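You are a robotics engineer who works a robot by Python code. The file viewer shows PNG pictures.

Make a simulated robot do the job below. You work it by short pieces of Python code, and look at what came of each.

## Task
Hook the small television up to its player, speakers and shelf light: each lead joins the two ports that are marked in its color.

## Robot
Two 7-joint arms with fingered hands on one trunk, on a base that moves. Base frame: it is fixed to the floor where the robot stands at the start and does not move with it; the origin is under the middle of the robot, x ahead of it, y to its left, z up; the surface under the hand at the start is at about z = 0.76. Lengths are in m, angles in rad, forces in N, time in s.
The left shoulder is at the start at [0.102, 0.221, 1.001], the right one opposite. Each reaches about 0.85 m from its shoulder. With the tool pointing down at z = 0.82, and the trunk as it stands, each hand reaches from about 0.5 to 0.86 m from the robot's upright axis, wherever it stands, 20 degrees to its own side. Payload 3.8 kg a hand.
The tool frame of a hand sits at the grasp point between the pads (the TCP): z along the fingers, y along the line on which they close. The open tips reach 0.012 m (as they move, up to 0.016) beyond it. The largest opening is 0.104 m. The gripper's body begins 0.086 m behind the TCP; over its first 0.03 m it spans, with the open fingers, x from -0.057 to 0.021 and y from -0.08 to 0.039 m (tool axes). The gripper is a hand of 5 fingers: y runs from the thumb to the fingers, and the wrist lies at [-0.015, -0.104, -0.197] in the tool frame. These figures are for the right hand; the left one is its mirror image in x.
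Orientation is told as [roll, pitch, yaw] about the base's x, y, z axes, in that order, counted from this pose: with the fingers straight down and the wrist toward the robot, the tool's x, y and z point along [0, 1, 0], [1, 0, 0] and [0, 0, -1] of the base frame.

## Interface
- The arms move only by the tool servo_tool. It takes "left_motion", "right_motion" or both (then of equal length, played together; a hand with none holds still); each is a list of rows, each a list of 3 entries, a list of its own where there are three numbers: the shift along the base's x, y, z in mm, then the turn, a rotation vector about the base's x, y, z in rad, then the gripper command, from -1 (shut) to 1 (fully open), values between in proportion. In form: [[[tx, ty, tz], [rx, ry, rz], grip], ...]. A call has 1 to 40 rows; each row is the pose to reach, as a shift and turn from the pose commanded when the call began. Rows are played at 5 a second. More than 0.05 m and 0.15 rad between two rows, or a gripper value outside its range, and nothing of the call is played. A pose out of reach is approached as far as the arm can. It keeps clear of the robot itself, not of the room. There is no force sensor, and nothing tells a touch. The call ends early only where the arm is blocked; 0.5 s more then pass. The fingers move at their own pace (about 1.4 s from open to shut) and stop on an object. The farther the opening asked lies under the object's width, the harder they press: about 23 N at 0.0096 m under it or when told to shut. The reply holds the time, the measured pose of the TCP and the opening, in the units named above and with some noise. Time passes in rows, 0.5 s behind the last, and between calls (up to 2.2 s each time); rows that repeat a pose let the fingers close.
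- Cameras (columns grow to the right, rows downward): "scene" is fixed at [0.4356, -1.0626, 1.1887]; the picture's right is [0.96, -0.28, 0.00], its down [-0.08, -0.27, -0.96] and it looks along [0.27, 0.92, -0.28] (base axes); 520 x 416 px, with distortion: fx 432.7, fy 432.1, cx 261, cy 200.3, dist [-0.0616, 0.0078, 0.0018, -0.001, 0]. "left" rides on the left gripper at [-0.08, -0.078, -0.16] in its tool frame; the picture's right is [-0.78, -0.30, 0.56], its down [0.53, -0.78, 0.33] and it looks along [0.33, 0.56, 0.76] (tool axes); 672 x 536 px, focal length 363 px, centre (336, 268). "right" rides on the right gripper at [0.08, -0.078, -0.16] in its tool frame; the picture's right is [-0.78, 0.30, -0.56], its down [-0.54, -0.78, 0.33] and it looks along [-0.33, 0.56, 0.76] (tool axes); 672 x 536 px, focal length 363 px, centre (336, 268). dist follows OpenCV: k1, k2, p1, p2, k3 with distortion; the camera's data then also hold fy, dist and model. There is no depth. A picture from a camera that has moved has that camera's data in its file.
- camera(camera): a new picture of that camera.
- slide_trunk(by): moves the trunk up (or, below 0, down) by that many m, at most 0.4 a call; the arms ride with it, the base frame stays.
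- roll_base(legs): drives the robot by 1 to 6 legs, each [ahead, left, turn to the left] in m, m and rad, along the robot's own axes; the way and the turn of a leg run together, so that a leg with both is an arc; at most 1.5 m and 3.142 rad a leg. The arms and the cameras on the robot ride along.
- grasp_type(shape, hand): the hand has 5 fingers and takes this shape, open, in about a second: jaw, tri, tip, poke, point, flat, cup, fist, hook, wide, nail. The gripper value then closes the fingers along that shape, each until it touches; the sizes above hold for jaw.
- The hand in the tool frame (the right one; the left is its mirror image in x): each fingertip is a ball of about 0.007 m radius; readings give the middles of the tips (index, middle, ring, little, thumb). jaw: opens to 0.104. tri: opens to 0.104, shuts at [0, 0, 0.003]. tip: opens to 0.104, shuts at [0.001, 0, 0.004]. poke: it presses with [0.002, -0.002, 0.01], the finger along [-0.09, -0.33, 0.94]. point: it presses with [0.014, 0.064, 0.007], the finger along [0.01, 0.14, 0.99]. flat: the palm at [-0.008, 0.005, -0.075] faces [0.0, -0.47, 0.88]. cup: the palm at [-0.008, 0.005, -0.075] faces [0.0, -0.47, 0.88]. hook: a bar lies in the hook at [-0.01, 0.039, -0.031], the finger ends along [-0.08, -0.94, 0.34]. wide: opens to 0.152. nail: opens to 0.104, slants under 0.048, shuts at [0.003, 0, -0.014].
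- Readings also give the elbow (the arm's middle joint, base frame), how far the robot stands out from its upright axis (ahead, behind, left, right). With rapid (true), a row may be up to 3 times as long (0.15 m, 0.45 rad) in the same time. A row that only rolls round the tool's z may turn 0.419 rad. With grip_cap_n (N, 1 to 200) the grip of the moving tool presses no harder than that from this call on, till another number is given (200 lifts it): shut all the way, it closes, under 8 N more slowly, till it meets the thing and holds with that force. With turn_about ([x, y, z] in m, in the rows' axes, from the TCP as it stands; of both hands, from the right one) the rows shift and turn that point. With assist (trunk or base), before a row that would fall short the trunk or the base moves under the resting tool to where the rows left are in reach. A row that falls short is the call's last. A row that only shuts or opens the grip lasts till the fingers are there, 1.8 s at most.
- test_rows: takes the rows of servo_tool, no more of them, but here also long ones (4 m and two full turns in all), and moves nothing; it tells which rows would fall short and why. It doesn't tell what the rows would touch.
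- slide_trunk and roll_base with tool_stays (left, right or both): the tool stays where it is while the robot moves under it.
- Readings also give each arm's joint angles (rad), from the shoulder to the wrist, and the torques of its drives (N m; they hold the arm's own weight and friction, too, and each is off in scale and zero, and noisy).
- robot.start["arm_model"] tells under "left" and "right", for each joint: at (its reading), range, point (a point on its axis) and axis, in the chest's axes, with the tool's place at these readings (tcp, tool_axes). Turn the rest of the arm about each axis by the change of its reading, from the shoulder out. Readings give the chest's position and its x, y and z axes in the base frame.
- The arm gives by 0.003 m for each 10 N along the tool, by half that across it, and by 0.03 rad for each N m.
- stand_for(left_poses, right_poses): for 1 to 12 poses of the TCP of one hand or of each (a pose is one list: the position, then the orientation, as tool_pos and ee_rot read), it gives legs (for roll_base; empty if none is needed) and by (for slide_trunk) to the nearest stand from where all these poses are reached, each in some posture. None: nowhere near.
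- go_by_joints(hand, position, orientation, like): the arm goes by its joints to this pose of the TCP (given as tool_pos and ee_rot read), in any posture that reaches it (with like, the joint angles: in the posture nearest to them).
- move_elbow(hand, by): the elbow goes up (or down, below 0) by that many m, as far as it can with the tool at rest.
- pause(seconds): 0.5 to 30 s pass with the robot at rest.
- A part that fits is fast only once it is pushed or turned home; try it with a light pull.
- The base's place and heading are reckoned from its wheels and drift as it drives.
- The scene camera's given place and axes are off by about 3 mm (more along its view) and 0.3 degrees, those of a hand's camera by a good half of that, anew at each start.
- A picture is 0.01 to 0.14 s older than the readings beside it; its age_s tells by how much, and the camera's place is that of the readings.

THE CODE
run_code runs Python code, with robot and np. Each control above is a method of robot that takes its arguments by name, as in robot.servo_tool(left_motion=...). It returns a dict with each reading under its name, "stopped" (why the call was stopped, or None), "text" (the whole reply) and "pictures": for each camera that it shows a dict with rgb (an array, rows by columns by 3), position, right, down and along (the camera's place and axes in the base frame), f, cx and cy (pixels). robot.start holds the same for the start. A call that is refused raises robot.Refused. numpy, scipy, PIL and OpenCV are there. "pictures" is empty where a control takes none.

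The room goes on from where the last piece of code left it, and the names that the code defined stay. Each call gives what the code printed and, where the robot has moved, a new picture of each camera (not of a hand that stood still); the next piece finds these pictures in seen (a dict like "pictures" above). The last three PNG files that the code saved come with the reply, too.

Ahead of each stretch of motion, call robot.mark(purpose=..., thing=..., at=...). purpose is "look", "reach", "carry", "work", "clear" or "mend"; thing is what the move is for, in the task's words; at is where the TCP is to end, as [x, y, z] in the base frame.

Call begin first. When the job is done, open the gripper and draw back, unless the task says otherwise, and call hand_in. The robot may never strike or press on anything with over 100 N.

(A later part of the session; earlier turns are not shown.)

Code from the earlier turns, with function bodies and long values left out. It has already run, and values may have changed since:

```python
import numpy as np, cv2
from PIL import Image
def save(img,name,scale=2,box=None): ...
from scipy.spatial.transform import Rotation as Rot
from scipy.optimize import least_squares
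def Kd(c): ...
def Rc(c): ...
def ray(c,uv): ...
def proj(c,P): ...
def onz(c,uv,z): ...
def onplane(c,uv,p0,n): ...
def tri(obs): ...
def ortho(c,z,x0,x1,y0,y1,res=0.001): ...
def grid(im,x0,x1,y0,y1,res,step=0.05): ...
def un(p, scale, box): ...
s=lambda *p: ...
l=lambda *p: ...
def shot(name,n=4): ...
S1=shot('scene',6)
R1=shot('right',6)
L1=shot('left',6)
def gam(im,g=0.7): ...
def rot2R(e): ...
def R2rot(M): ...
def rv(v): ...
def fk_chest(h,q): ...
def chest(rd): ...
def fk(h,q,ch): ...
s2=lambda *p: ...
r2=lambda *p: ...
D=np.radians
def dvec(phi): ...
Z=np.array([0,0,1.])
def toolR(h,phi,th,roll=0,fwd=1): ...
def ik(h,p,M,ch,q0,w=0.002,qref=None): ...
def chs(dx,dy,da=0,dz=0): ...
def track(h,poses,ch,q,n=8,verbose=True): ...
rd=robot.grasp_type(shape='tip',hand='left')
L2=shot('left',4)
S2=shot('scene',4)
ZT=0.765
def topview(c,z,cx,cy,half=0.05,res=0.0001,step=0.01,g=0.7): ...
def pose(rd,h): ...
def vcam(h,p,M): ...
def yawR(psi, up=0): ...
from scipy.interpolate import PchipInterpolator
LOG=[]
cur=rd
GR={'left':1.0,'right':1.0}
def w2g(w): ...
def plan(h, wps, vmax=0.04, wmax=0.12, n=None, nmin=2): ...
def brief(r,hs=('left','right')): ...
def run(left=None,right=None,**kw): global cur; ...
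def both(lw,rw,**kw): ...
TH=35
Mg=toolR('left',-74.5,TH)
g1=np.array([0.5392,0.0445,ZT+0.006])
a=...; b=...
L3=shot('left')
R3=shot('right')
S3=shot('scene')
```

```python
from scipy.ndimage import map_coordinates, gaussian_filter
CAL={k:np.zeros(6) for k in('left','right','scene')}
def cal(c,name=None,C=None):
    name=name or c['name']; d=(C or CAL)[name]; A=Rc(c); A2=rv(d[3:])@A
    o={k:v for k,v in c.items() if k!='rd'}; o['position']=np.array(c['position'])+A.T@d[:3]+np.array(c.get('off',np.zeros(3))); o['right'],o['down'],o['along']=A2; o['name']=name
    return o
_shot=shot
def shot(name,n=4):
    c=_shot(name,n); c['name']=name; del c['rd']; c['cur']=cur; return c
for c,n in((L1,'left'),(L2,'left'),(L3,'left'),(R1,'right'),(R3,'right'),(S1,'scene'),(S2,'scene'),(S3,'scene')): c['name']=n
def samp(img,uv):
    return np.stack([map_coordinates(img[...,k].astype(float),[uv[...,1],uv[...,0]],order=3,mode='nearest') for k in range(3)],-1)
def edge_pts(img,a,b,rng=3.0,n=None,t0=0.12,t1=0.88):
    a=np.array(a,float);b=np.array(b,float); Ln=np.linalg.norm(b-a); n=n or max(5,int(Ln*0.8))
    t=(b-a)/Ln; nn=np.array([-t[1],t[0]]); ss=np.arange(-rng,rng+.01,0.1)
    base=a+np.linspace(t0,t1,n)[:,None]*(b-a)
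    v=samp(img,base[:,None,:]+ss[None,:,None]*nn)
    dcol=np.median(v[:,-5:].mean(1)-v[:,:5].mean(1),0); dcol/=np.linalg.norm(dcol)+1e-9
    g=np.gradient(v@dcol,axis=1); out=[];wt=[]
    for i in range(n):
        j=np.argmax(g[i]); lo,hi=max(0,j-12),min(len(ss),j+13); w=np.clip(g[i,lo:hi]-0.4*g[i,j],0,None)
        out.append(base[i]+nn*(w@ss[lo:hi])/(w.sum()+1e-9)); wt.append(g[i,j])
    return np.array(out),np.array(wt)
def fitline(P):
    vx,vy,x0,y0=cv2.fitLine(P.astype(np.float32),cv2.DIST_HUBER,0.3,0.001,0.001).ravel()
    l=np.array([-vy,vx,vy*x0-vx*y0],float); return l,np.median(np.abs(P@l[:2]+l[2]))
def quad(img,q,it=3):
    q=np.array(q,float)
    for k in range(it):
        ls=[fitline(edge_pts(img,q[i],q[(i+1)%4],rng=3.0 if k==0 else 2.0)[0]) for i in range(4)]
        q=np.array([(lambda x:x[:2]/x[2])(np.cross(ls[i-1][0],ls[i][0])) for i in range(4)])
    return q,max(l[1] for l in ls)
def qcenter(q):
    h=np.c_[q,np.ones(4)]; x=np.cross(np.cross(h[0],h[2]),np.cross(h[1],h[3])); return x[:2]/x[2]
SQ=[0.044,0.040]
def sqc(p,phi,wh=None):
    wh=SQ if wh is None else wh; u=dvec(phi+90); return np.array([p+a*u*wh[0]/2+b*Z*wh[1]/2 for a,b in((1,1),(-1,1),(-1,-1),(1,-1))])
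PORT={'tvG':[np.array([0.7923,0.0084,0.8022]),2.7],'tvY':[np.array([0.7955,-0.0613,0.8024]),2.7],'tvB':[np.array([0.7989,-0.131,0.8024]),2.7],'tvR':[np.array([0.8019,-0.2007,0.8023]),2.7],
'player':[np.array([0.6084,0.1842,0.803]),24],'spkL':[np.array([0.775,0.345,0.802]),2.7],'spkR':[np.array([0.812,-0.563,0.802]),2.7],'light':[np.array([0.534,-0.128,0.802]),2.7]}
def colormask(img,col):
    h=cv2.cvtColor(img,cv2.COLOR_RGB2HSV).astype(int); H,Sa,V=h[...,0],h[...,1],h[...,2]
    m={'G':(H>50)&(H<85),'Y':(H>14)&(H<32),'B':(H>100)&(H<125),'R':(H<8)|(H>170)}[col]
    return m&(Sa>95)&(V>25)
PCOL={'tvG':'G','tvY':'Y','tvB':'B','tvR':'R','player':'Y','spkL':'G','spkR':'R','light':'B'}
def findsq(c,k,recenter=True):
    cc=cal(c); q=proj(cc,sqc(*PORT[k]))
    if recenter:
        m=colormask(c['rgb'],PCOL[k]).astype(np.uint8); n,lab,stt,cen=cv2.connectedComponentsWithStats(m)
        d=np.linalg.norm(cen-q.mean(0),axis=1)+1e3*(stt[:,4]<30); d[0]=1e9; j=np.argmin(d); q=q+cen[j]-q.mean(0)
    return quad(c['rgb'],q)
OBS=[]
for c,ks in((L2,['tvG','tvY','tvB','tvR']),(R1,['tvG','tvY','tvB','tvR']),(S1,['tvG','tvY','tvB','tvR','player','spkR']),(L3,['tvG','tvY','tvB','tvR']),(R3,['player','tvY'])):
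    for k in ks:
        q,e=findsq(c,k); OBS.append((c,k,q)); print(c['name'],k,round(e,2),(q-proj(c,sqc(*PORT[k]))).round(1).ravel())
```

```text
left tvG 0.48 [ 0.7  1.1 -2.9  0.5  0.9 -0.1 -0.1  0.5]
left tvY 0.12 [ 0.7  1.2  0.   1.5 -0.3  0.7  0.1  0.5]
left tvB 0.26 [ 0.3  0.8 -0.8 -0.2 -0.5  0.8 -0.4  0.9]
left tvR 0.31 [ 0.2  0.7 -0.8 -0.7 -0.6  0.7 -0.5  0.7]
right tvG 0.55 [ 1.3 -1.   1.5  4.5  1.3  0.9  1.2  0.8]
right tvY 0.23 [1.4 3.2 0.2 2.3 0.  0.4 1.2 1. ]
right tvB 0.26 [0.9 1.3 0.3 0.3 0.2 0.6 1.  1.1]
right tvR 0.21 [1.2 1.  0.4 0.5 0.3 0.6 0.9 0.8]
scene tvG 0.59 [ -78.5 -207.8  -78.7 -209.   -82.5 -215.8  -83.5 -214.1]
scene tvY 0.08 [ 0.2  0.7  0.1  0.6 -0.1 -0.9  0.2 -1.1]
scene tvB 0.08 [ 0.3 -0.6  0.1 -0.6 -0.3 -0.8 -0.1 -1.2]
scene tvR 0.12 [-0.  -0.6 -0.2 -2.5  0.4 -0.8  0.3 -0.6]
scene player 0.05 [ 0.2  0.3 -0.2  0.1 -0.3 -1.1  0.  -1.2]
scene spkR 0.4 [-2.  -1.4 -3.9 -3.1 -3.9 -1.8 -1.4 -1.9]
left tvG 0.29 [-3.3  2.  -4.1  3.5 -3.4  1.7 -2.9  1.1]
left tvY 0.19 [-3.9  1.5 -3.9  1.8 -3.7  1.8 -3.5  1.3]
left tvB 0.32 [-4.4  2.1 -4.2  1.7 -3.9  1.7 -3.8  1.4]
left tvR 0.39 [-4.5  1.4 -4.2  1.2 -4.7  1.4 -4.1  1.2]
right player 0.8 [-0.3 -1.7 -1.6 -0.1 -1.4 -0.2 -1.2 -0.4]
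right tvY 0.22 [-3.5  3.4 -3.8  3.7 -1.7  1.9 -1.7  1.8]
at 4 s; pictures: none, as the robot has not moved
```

```python
CV={'G':np.array([-.5,1,-.5]),'Y':np.array([.5,.5,-1]),'B':np.array([-.5,-.5,1]),'R':np.array([1,-.5,-.5])}
def chroma(img,col): return img.astype(float)@CV[col]
def edge_pts(ch,a,b,rng=3.0,n=None,t0=0.15,t1=0.85):
    a=np.array(a,float);b=np.array(b,float); Ln=np.linalg.norm(b-a); n=n or max(6,int(Ln))
    t=(b-a)/Ln; nn=np.array([-t[1],t[0]]); ss=np.arange(-rng,rng+.01,0.1)
    base=a+np.linspace(t0,t1,n)[:,None]*(b-a); uv=base[:,None,:]+ss[None,:,None]*nn
    v=map_coordinates(ch,[uv[...,1],uv[...,0]],order=1,mode='nearest')
    lo=v[:,:6].mean(1); hi=v[:,-6:].mean(1)
    if np.median(hi-lo)<0: v=v[:,::-1]; ss=ss[::-1]; lo,hi=hi,lo
    out=[];wt=[]
    for i in range(n):
        if hi[i]-lo[i]<0.5*np.median(hi-lo): continue
        u=(v[i]-lo[i])/(hi[i]-lo[i]+1e-9); u=np.clip((u-0.2)/0.6,0,1)
        s=ss[-1]-(u.sum()-0.5)*(ss[1]-ss[0]); out.append(base[i]+nn*s); wt.append(hi[i]-lo[i])
    return np.array(out),np.array(wt)
def findsq(c,k,recenter=True):
    cc=cal(c); q=proj(cc,sqc(*PORT[k])); ch=chroma(c['rgb'],PCOL[k])
    if recenter:
        best=None; m=np.zeros(ch.shape,np.uint8); cv2.fillConvexPoly(m,np.round(q).astype(np.int32),1); ys,xs=np.nonzero(m)
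        for dx in range(-7,8):
            for dy in range(-7,8):
                sc=ch[np.clip(ys+dy,0,ch.shape[0]-1),np.clip(xs+dx,0,ch.shape[1]-1)].mean()
                if best is None or sc>best[0]: best=(sc,dx,dy)
        q=q+best[1:]
    return quad(ch,q)
OBS=[]
for c,ks in((L2,['tvG','tvY','tvB','tvR']),(R1,['tvG','tvY','tvB','tvR']),(S1,['tvG','tvY','tvB','tvR','player','spkR']),(L3,['tvG','tvY','tvB','tvR']),(R3,['player','tvY'])):
    for k in ks:
        q,e=findsq(c,k); OBS.append((c,k,q)); print(c['name'],k,round(e,2),(q-proj(c,sqc(*PORT[k]))).round(1).ravel())
TVK=['tvG','tvY','tvB','tvR']
def BA(OBS,verbose=True,posesig=0.0003):
    others=[k for k in PORT if k not in TVK and any(o[1]==k for o in OBS)]
    views=[]; 
    for o in OBS:
        if not any(o[0] is v for v in views): views.append(o[0])
    vi=[[i for i,v in enumerate(views) if v is o[0]][0] for o in OBS]
    x0=np.r_[CAL['left'],CAL['right'],CAL['scene'],np.mean([PORT[k][0] for k in TVK],0),D(PORT['tvG'][1]),0.07,SQ,np.ravel([np.r_[PORT[k][0],D(PORT[k][1])] for k in others]),np.zeros(len(views))]
    def unpack(x):
        C={'left':x[0:6],'right':x[6:12],'scene':x[12:18]}; P={}
        for i,k in enumerate(TVK): P[k]=[x[18:21]+dvec(np.degrees(x[21])+90)*x[22]*(1.5-i),np.degrees(x[21])]
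        for i,k in enumerate(others): P[k]=[x[25+4*i:28+4*i],np.degrees(x[28+4*i])]
        return C,P,x[23:25],x[25+4*len(others):]
    def f(x):
        C,P,wh,dil=unpack(x); res=[]; cs=[cal(v,C=C) for v in views]
        for (c,k,q),j in zip(OBS,vi):
            m=proj(cs[j],sqc(*P[k],wh)); rr=[]
            for i in range(4):
                a,b=m[i],m[(i+1)%4]; t=(b-a)/np.linalg.norm(b-a); n=np.array([-t[1],t[0]]); n*=np.sign(n@(a-m.mean(0)))
                for u in(0.25,0.75): rr.append((n@(q[i]*(1-u)+q[(i+1)%4]*u-a)-dil[j])/0.2)
            res+=rr
        for n,(s1,s2) in(('left',(0.002,0.003)),('right',(0.002,0.003)),('scene',(0.004,0.006))): res+=list(C[n][:3]/s1)+list(C[n][3:]/s2)
        res+=list(dil/0.3)
        for i,k in enumerate(others): res+=[(P[k][0][2]-x[20])/0.002,(P[k][1]-PORT[k][1])/5]
        return np.array(res)
    r=least_squares(f,x0,x_scale='jac',loss='soft_l1',f_scale=1.5)
    C,P,wh,dil=unpack(r.x); sd=np.sqrt(np.diag(np.linalg.pinv(r.jac.T@r.jac)))
    if verbose:
        for n in C: print(n,C[n]*1000)
        for k in P: print(k,P[k])
        print('wh',wh,'pitch',r.x[22],'dil',dil,'sd tv',sd[18:23]*1000)
        e=r.fun[:8*len(OBS)].reshape(-1,8)*0.2
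        print('rms',[(o[0]['name'][0],o[1],round(float(np.sqrt((x**2).mean())),2)) for o,x in zip(OBS,e)])
    return C,P,wh
C_,P_,wh_=BA(OBS)
```

```text
left tvG 0.04 [0.2 1.3 0.1 1.1 0.2 0.3 0.2 0.4]
left tvY 0.03 [ 0.3  1.1  0.1  1.3 -0.3  0.8  0.   0.5]
left tvB 0.03 [ 0.2  1.3  0.2  1.2 -0.5  0.9 -0.3  0.9]
left tvR 0.02 [ 0.2  1.2 -0.3  1.4 -0.6  0.8 -0.3  0.5]
right tvG 0.02 [1.3 3.  1.1 2.8 1.  0.8 1.1 0.7]
right tvY 0.01 [1.  2.9 0.4 2.6 0.7 0.8 1.2 1.1]
right tvB 0.02 [0.3 2.3 0.1 2.2 0.5 1.  0.6 0.8]
right tvR 0.02 [ 0.2  2.3 -0.1  2.   0.4  0.7  0.8  0.9]
scene tvG 0.09 [-0.9 -2.5 -0.2  0.6  0.2  1.7  0.3 -1.9]
scene tvY 0.09 [ 0.  -0.2  0.4  1.   0.2  0.8 -0.2 -2. ]
scene tvB 0.13 [-1.3 -1.6  0.1  1.   0.   0.3  0.  -1.5]
scene tvR 0.1 [-0.1 -0.1 -0.1  0.8  0.5 -0.3  0.4 -1. ]
scene player 0.15 [-0.2 -0.4  0.2  0.3  0.   0.6 -0.5 -2.4]
scene spkR 0.06 [-2.1  0.1 -4.3  0.7 -3.8 -1.7 -1.6 -2.1]
left tvG 0.07 [-3.4  5.6 -4.1  5.3 -3.4  1.8 -3.1  1.4]
left tvY 0.06 [-4.5  5.5 -5.   5.5 -3.6  1.9 -3.5  1.4]
left tvB 0.06 [-5.6  5.4 -5.8  5.6 -4.1  1.9 -4.   1.6]
left tvR 0.07 [-6.6  5.3 -6.9  5.3 -4.6  1.6 -4.2  1.4]
right player 0.03 [-2.6  1.8 -2.8  2.2 -1.4 -0.1 -1.2 -0.2]
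right tvY 0.08 [-3.6  3.5 -3.9  3.8 -1.8  2.1 -1.8  1.8]
left [ 3.7264  4.2694  1.2039 -3.0951  3.007   2.5465]
right [-0.7241 -0.3589  2.0714 -0.1458  2.4162  5.2978]
scene [ 0.7171 -2.2001 -4.4305  7.6945  1.8651 -0.9526]
tvG [array([0.7913, 0.0093, 0.7959]), np.float64(2.861373817514308)]
tvY [array([ 0.7948, -0.0605,  0.7959]), np.float64(2.861373817514308)]
tvB [array([ 0.7983, -0.1302,  0.7959]), np.float64(2.861373817514308)]
tvR [array([ 0.8018, -0.2   ,  0.7959]), np.float64(2.861373817514308)]
player [array([0.606 , 0.1896, 0.7953]), np.float64(24.08073070926816)]
spkR [array([ 0.8119, -0.5583,  0.7948]), np.float64(-1.7880251724863998)]
wh [0.0434 0.036 ] pitch 0.06983808529211176 dil [0.1786 0.1865 0.2137 0.3495 0.2223] sd tv [0.9572 1.2277 0.8072 1.908  0.1863]
rms [('l', 'tvG', 0.14), ('l', 'tvY', 0.1), ('l', 'tvB', 0.11), ('l', 'tvR', 0.15), ('r', 'tvG', 0.06), ('r', 'tvY', 0.12), ('r', 'tvB', 0.12), ('r', 'tvR', 0.08), ('s', 'tvG', 0.55), ('s', 'tvY', 0.26), ('s', 'tvB', 0.37), ('s', 'tvR', 0.18), ('s', 'player', 0.34), ('s', 'spkR', 0.1), ('l', 'tvG', 0.08), ('l', 'tvY', 0.08), ('l', 'tvB', 0.1), ('l', 'tvR', 0.09), ('r', 'player', 0.07), ('r', 'tvY', 0.08)]
at 4 s; pictures: none, as the robot has not moved
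```

```python
def hole(c,k,C=None,P=None):
    # darkest blob centre near the predicted port centre
    cc=cal(c,C=C); p,phi=(P or PORT)[k]; res=0.0001; h=0.014
    a=np.arange(-h,h,res); U,V=np.meshgrid(-a,-a); X=p+U[...,None]*dvec(phi+90)+V[...,None]*Z
    uv=proj(cc,X).astype(np.float32); im=cv2.remap(c['rgb'],uv[...,0],uv[...,1],cv2.INTER_CUBIC)
    return im
ims=[np.hstack([hole(c,k,C_,P_) for k in TVK]) for c in (L3,R1,L2)]
im=gam(np.vstack(ims)); im[140::280,::3]=255; im[::3,140::280]=255
Image.fromarray(im).save('a.png')
ims=[]
for z in (0.766,0.771):
    ims.append(np.hstack([topview(cal(c,C=C_),z,0.502,0.032,0.03,0.00014) for c in (L2,L3,R3)]))
Image.fromarray(np.vstack(ims)).save('b.png')
```

```text
at 4 s; pictures: a.png, b.png
```

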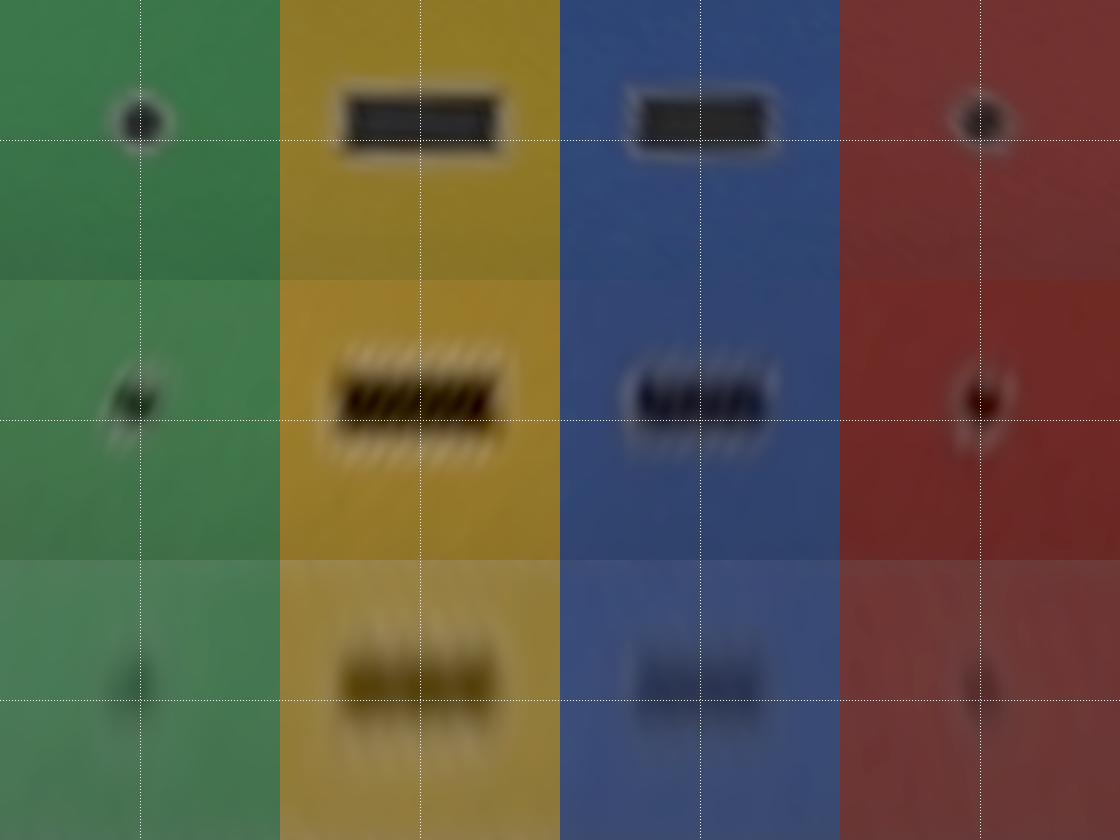

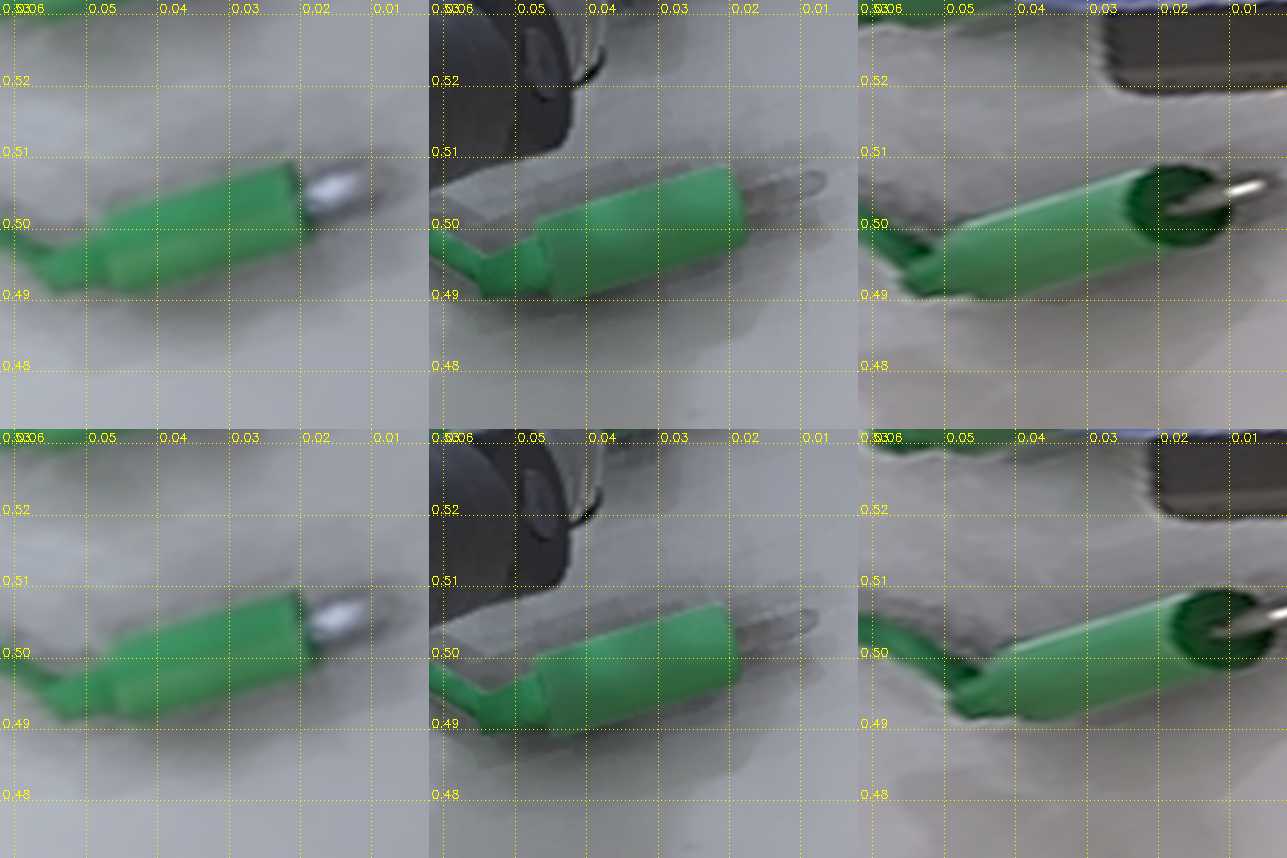

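```python
CAL.update({k:v.copy() for k,v in C_.items()}); PORT.update(P_); SQ=list(wh_)
HOLE_DZ=0.0018
def tips(r,h):
    p,M=pose(r,h); return p+np.array(r[h+'_fingertips'])@M.T
def zoom(c,center,half=40,scale=10,g=0.7):
    x0=int(round(center[0]-half)); y0=int(round(center[1]-half))
    Mx=np.array([[1/scale,0,x0+0.5/scale-0.5],[0,1/scale,y0+0.5/scale-0.5]])
    im=cv2.warpAffine(c['rgb'],Mx,(2*half*scale,2*half*scale),flags=cv2.INTER_CUBIC|cv2.WARP_INVERSE_MAP)
    T=lambda uv:(np.array(uv)-[x0,y0]+0.5)*scale-0.5
    return gam(im,g).copy(),T
def circ(im,T,c,P,r,col):
    uv=T(proj(c,P)); dist=(P-c['position'])@c['along']; s=T([1,0])[0]-T([0,0])[0]
    cv2.circle(im,tuple(int(round(a)) for a in uv),int(round(r/dist*c['f']*s)),col,1)
out=[]
for c in (L3,R3):
    tp=tips(cur,'left'); im,T=zoom(c,proj(c,(tp[0]+tp[4])/2),55,6)
    for P in (tp[0],tp[4]):
        circ(im,T,c,P,0.007,(255,0,0)); circ(im,T,cal(c),P,0.007,(0,255,0))
    out.append(im)
Image.fromarray(np.hstack(out)).save('a.png')
out=[]
for c,h,r_ in ((R3,'right',cur),(L2,'left',rd)):
    tp=tips(r_,h); im,T=zoom(c,proj(c,(tp[0]+tp[4])/2),130,3)
    for P in tp[[0,4]]:
        circ(im,T,c,P,0.007,(255,0,0)); circ(im,T,cal(c),P,0.007,(0,255,0))
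    out.append(im)
Image.fromarray(np.hstack(out)).save('b.png')
Image.fromarray(topview(cal(L3),0.765,0.52,0.04)).save('c.png')
```

```text
at 4 s; pictures: a.png, b.png, c.png
```

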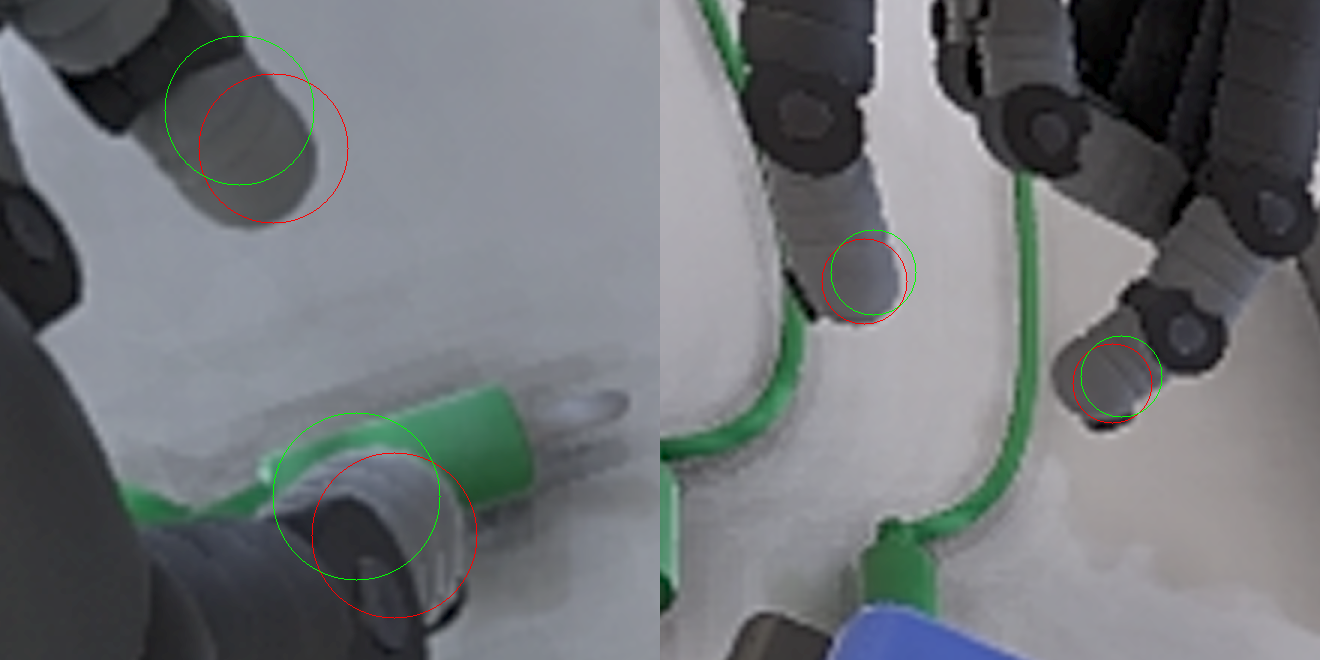

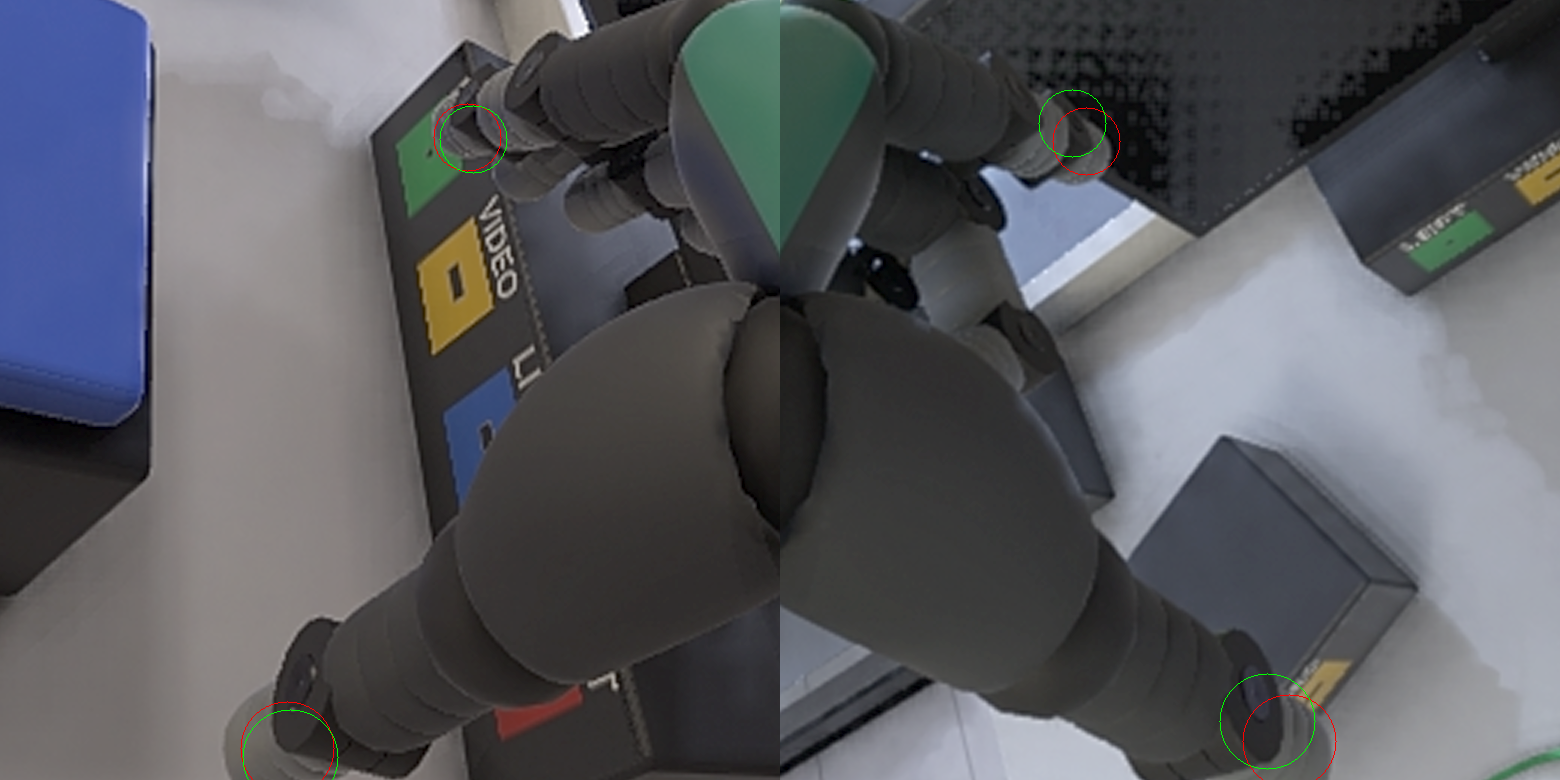

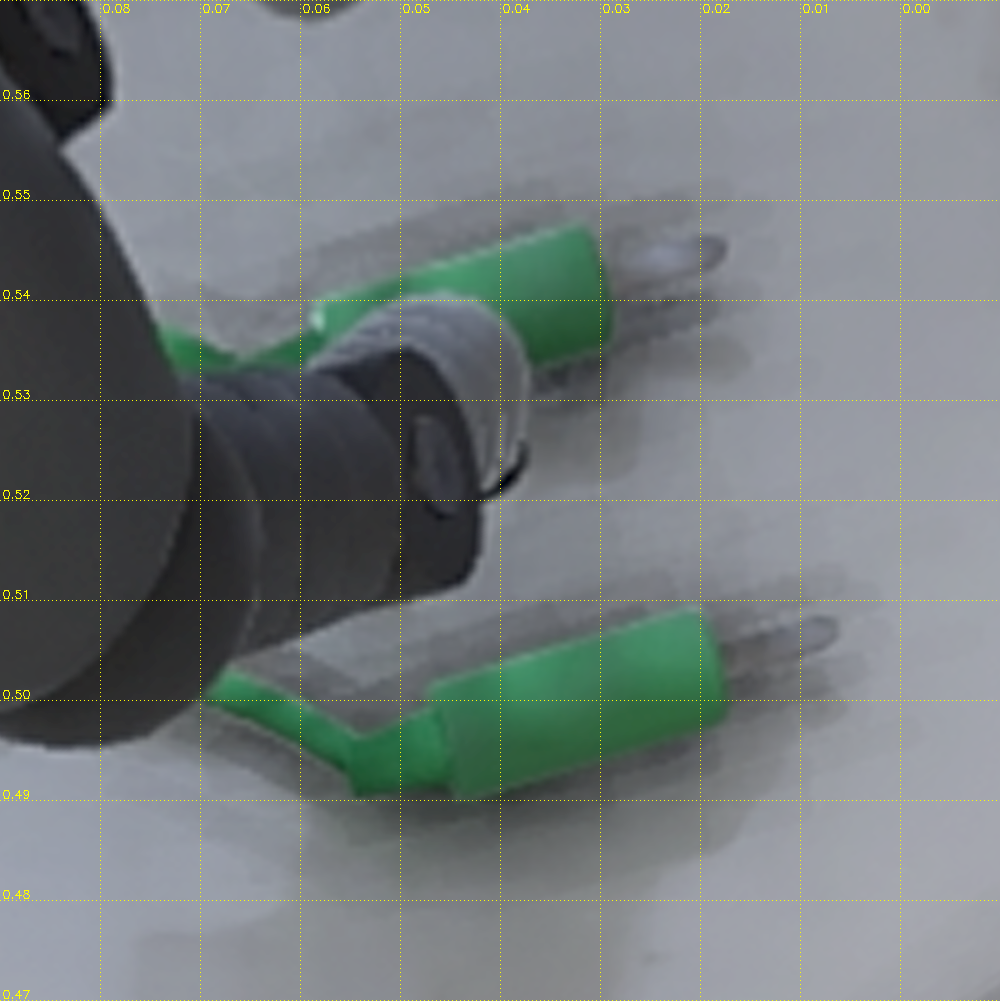

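```python
ZT=0.760
tgt=np.array([0.5372,0.0474,0.7725])
r=run(plan('left',[(tgt+[0,0,0.018],Mg,None),(tgt,Mg,None)],vmax=0.02))
L4=shot('left');R4=shot('right')
save(gam(L4['rgb']),'a.png',7,(280,260,430,410))
save(gam(R4['rgb']),'b.png',7,(60,60,210,210))
```

```text
t 5.7 stopped None
left [0.5378 0.0441 0.7729] [-0.618 -0.003  0.268] w 0.0268 q [ 1.64  0.97 -1.55  2.26 -2.57  1.04 -1.13] tau [10.48  0.15  7.3   1.05 -0.87 -0.28  0.06]
["left joints allow a turn about the tool's z of: [2.618, -5.061]"]
at 6 s; pictures: scene, left, a.png, b.png
```

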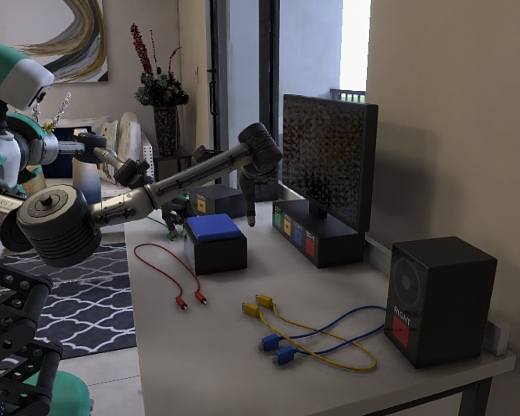

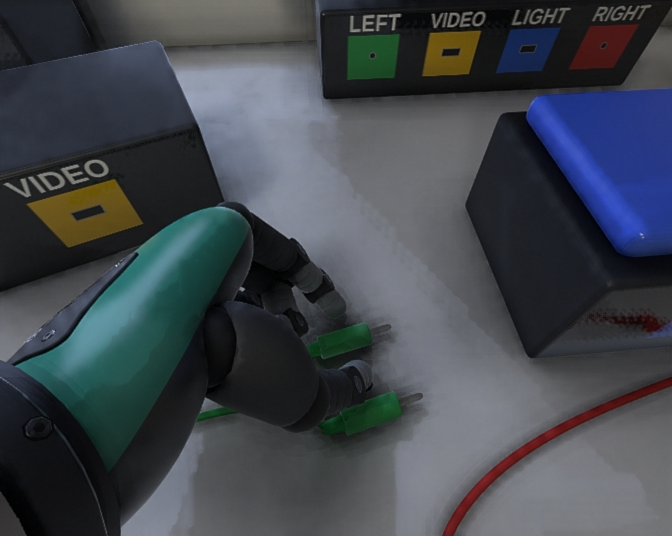

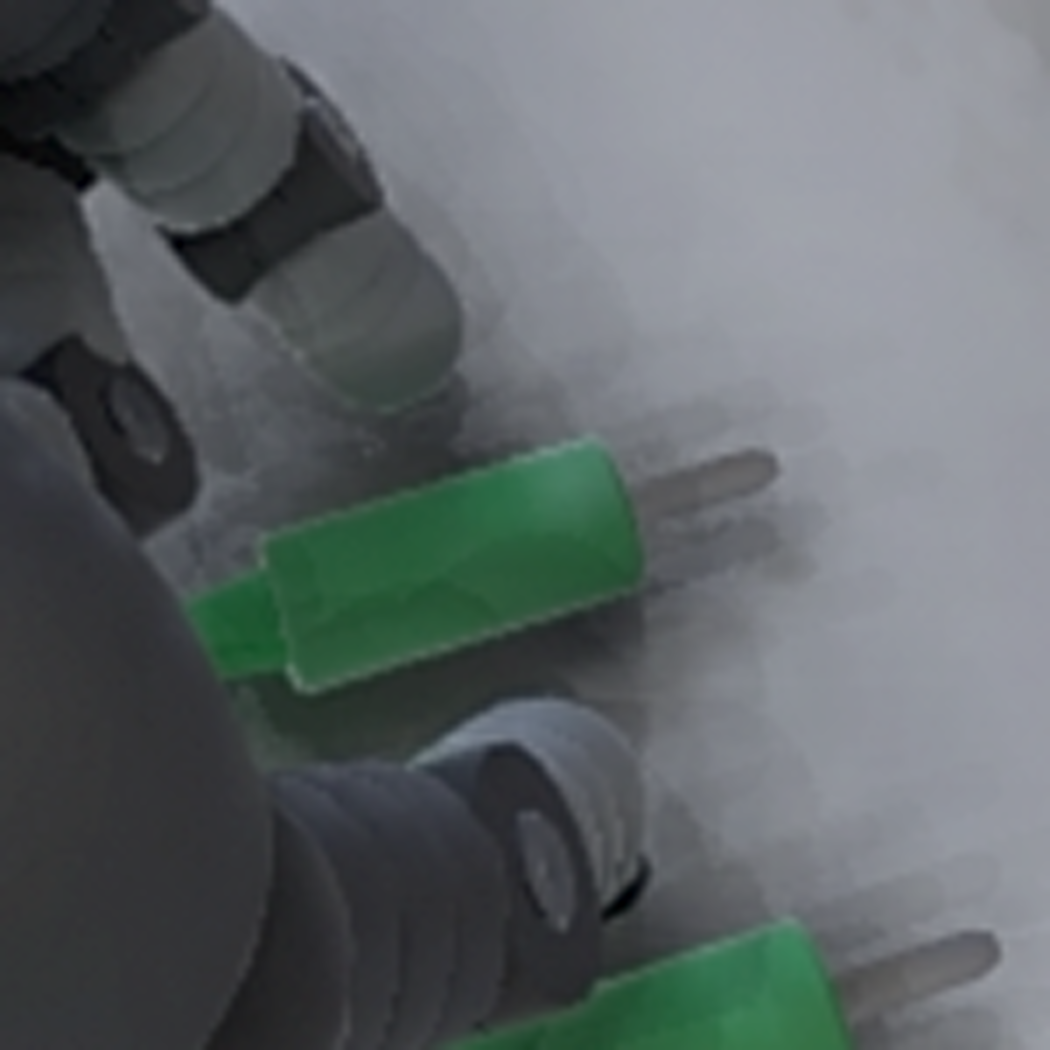

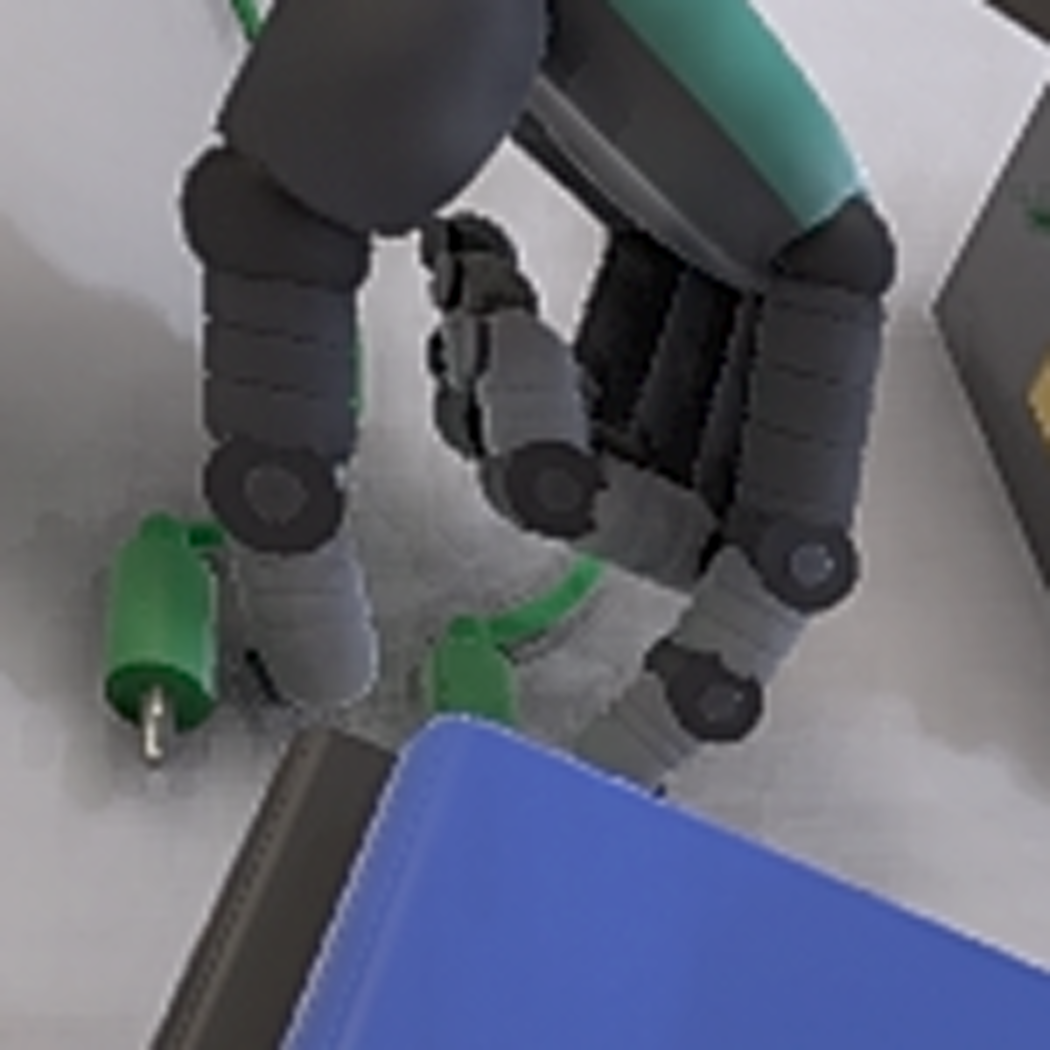

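```python
for k in ('tvG','tvY','tvB','tvR','player'):
    q,e=findsq(L4,k); OBS.append((L4,k,q)); print(k,round(e,2),(q-proj(cal(L4),sqc(*PORT[k]))).round(1).ravel())
g0=GR['left']
r=run([[[0,1.0,-0.7],[0,0,0],g0-0.1],[[0,1.0,-0.7],[0,0,0],-1.0],[[0,1.0,-0.7],[0,0,0],-1.0]],grip_cap_n=15)
print(cur['left_fingertips'])
L5=shot('left');R5=shot('right')
save(gam(L5['rgb']),'a.png',7,(280,260,430,410))
save(gam(R5['rgb']),'b.png',7,(60,60,210,210))
```

```text
tvG 0.07 [0.6 0.8 1.1 0.8 0.8 1.2 0.2 0.9]
tvY 0.09 [0.3 0.8 1.2 0.6 0.8 1.3 0.1 1.4]
tvB 0.07 [ 0.1  0.7  1.1  0.8  0.6  1.3 -0.2  1.2]
tvR 0.09 [ 0.1  0.9  0.8  1.   0.3  1.4 -0.3  1.3]
player 0.02 [ 2.4 -0.2  3.6 -0.8  3.2 -0.4  2.4  0.1]
t 7.8 stopped None
left [0.5381 0.0478 0.7716] [-0.618 -0.003  0.27 ] w 0.0084 q [ 1.64  0.98 -1.55  2.26 -2.57  1.04 -1.13] tau [10.19  1.92  6.92  1.35 -0.53 -0.13 -0.04]
["left joints allow a turn about the tool's z of: [2.618, -5.061]"]
[[-0.0007, 0.0112, 0.0036], [0.0097, -0.0037, -0.0542], [0.0236, -0.0066, -0.0622], [0.0358, -0.0084, -0.0674], [0.0, -0.0103, 0.0024]]
at 8 s; pictures: scene, left, a.png, b.png
```

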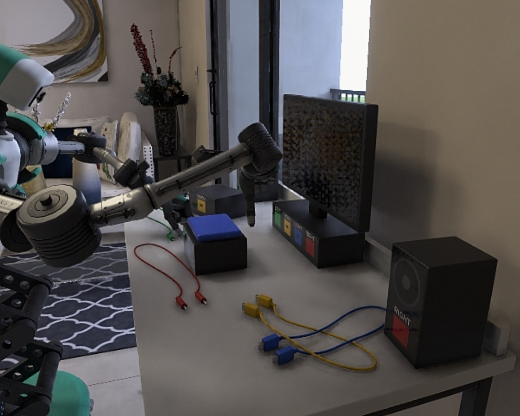

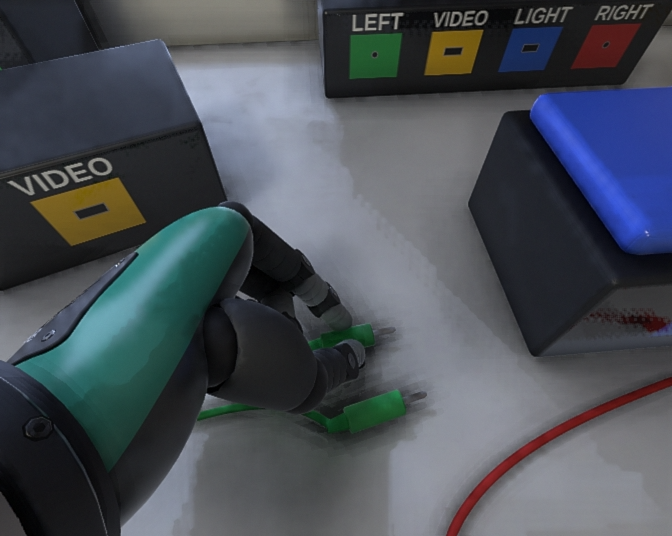

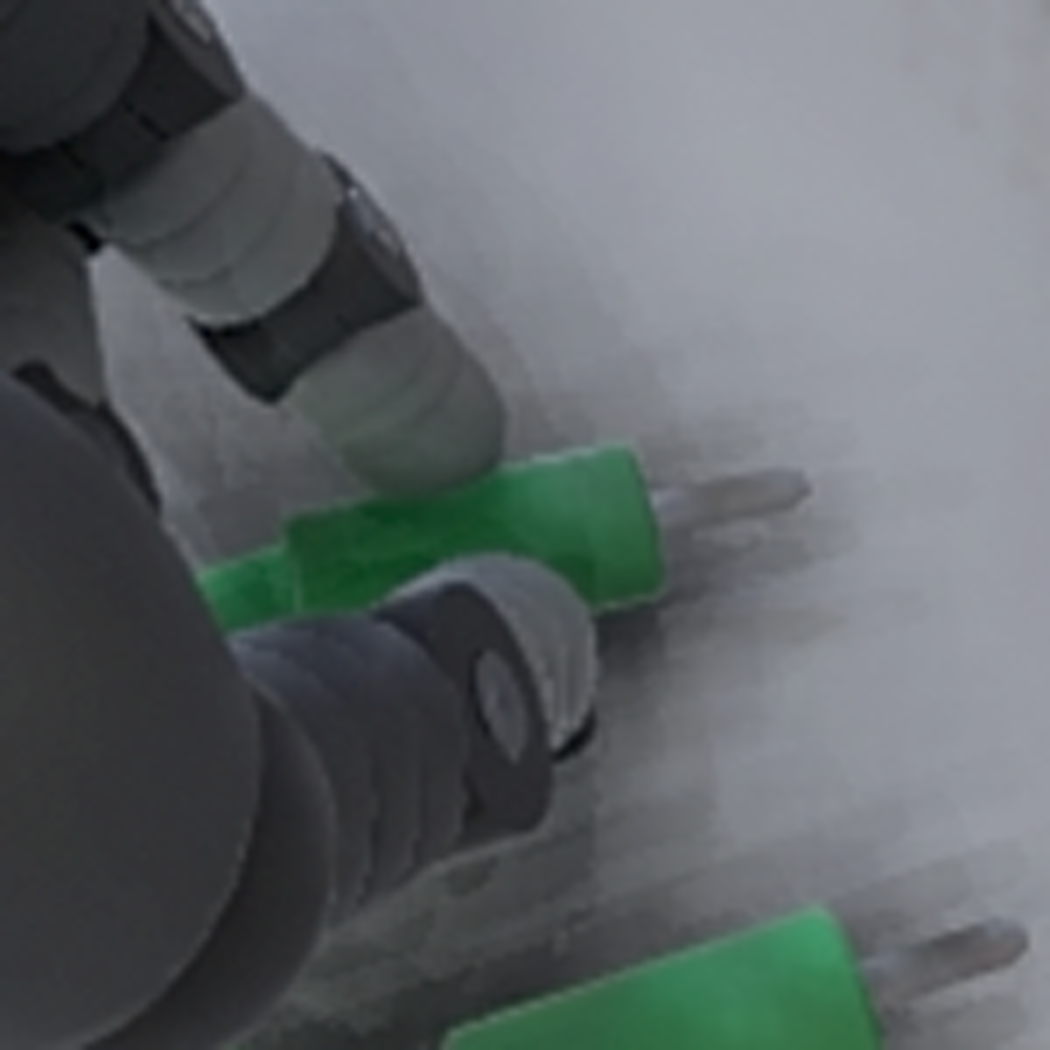

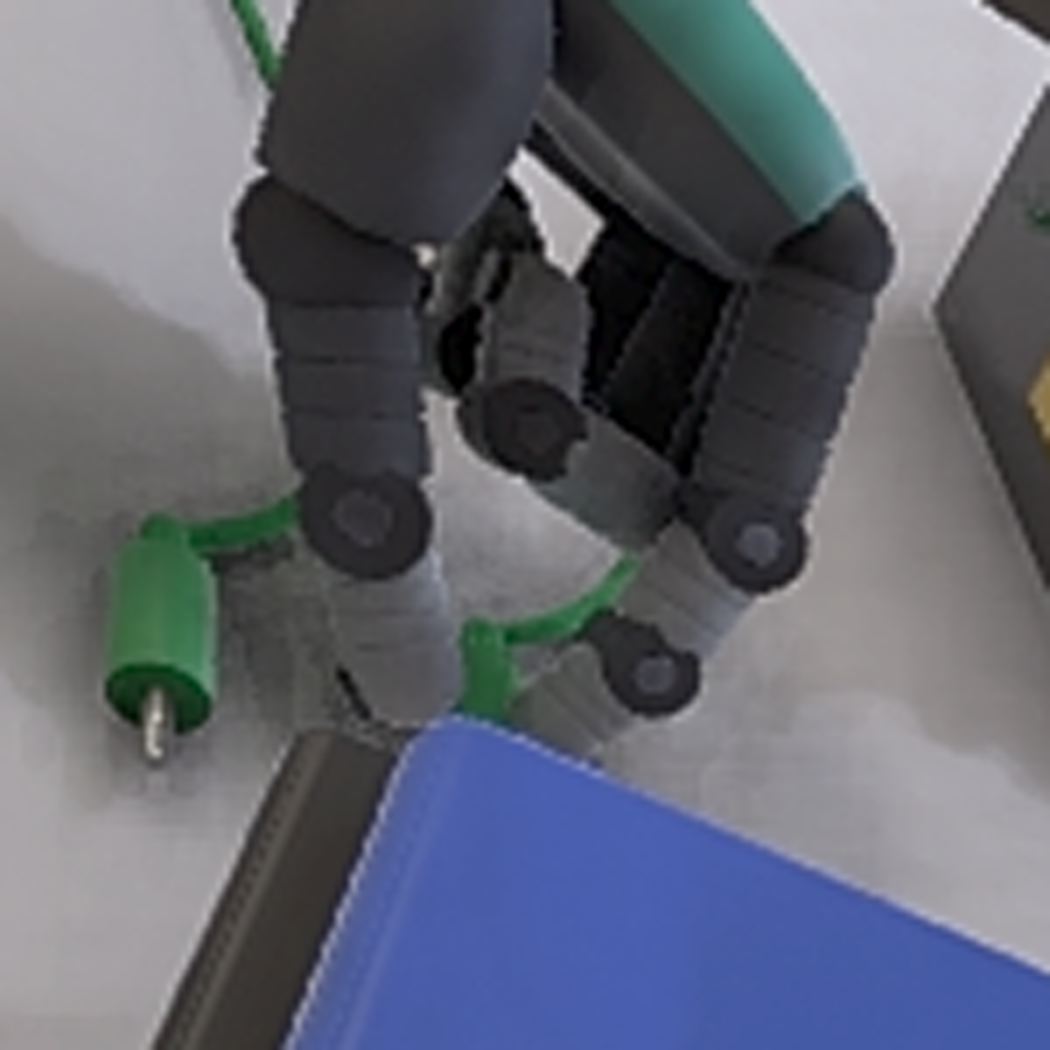

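```python
robot.mark(purpose='carry',thing='green lead',at=[0.755,0.35,0.80])
p0,M0=pose(cur,'left')
Ms=toolR('left',3,TH,-20)
r=run(plan('left',[(p0+[0,0,0.012],M0,None),(p0+[0.003,0.005,0.045],toolR('left',-62,TH,-3),None),([0.585,0.10,0.885],Ms,None)],vmax=0.025))
print(cur['left_fingertips'])
L6=shot('left');R6=shot('right');S6=shot('scene')
p,M=pose(cur,'left')
a,_=zoom(L6,proj(cal(L6),p),55,7); b,_=zoom(R6,proj(cal(R6),p),32,12)
Image.fromarray(a).save('a.png');Image.fromarray(b).save('b.png')
```

```text
t 12.3 stopped None
left [0.585  0.1005 0.8856] [-0.607  0.346  1.626] w 0.0073 q [ 2.06  0.59 -1.56  1.92 -1.98  1.87  0.01] tau [13.92  0.23  7.97 -1.29 -0.64  0.45  0.06]
["left joints allow a turn about the tool's z of: [1.571, -3.316]"]
[[-0.0008, 0.0099, 0.004], [0.0075, -0.0017, -0.0591], [0.0246, -0.0036, -0.0665], [0.0365, -0.005, -0.0709], [-0.0012, -0.0105, 0.0029]]
at 12 s; pictures: scene, left, a.png, b.png
```

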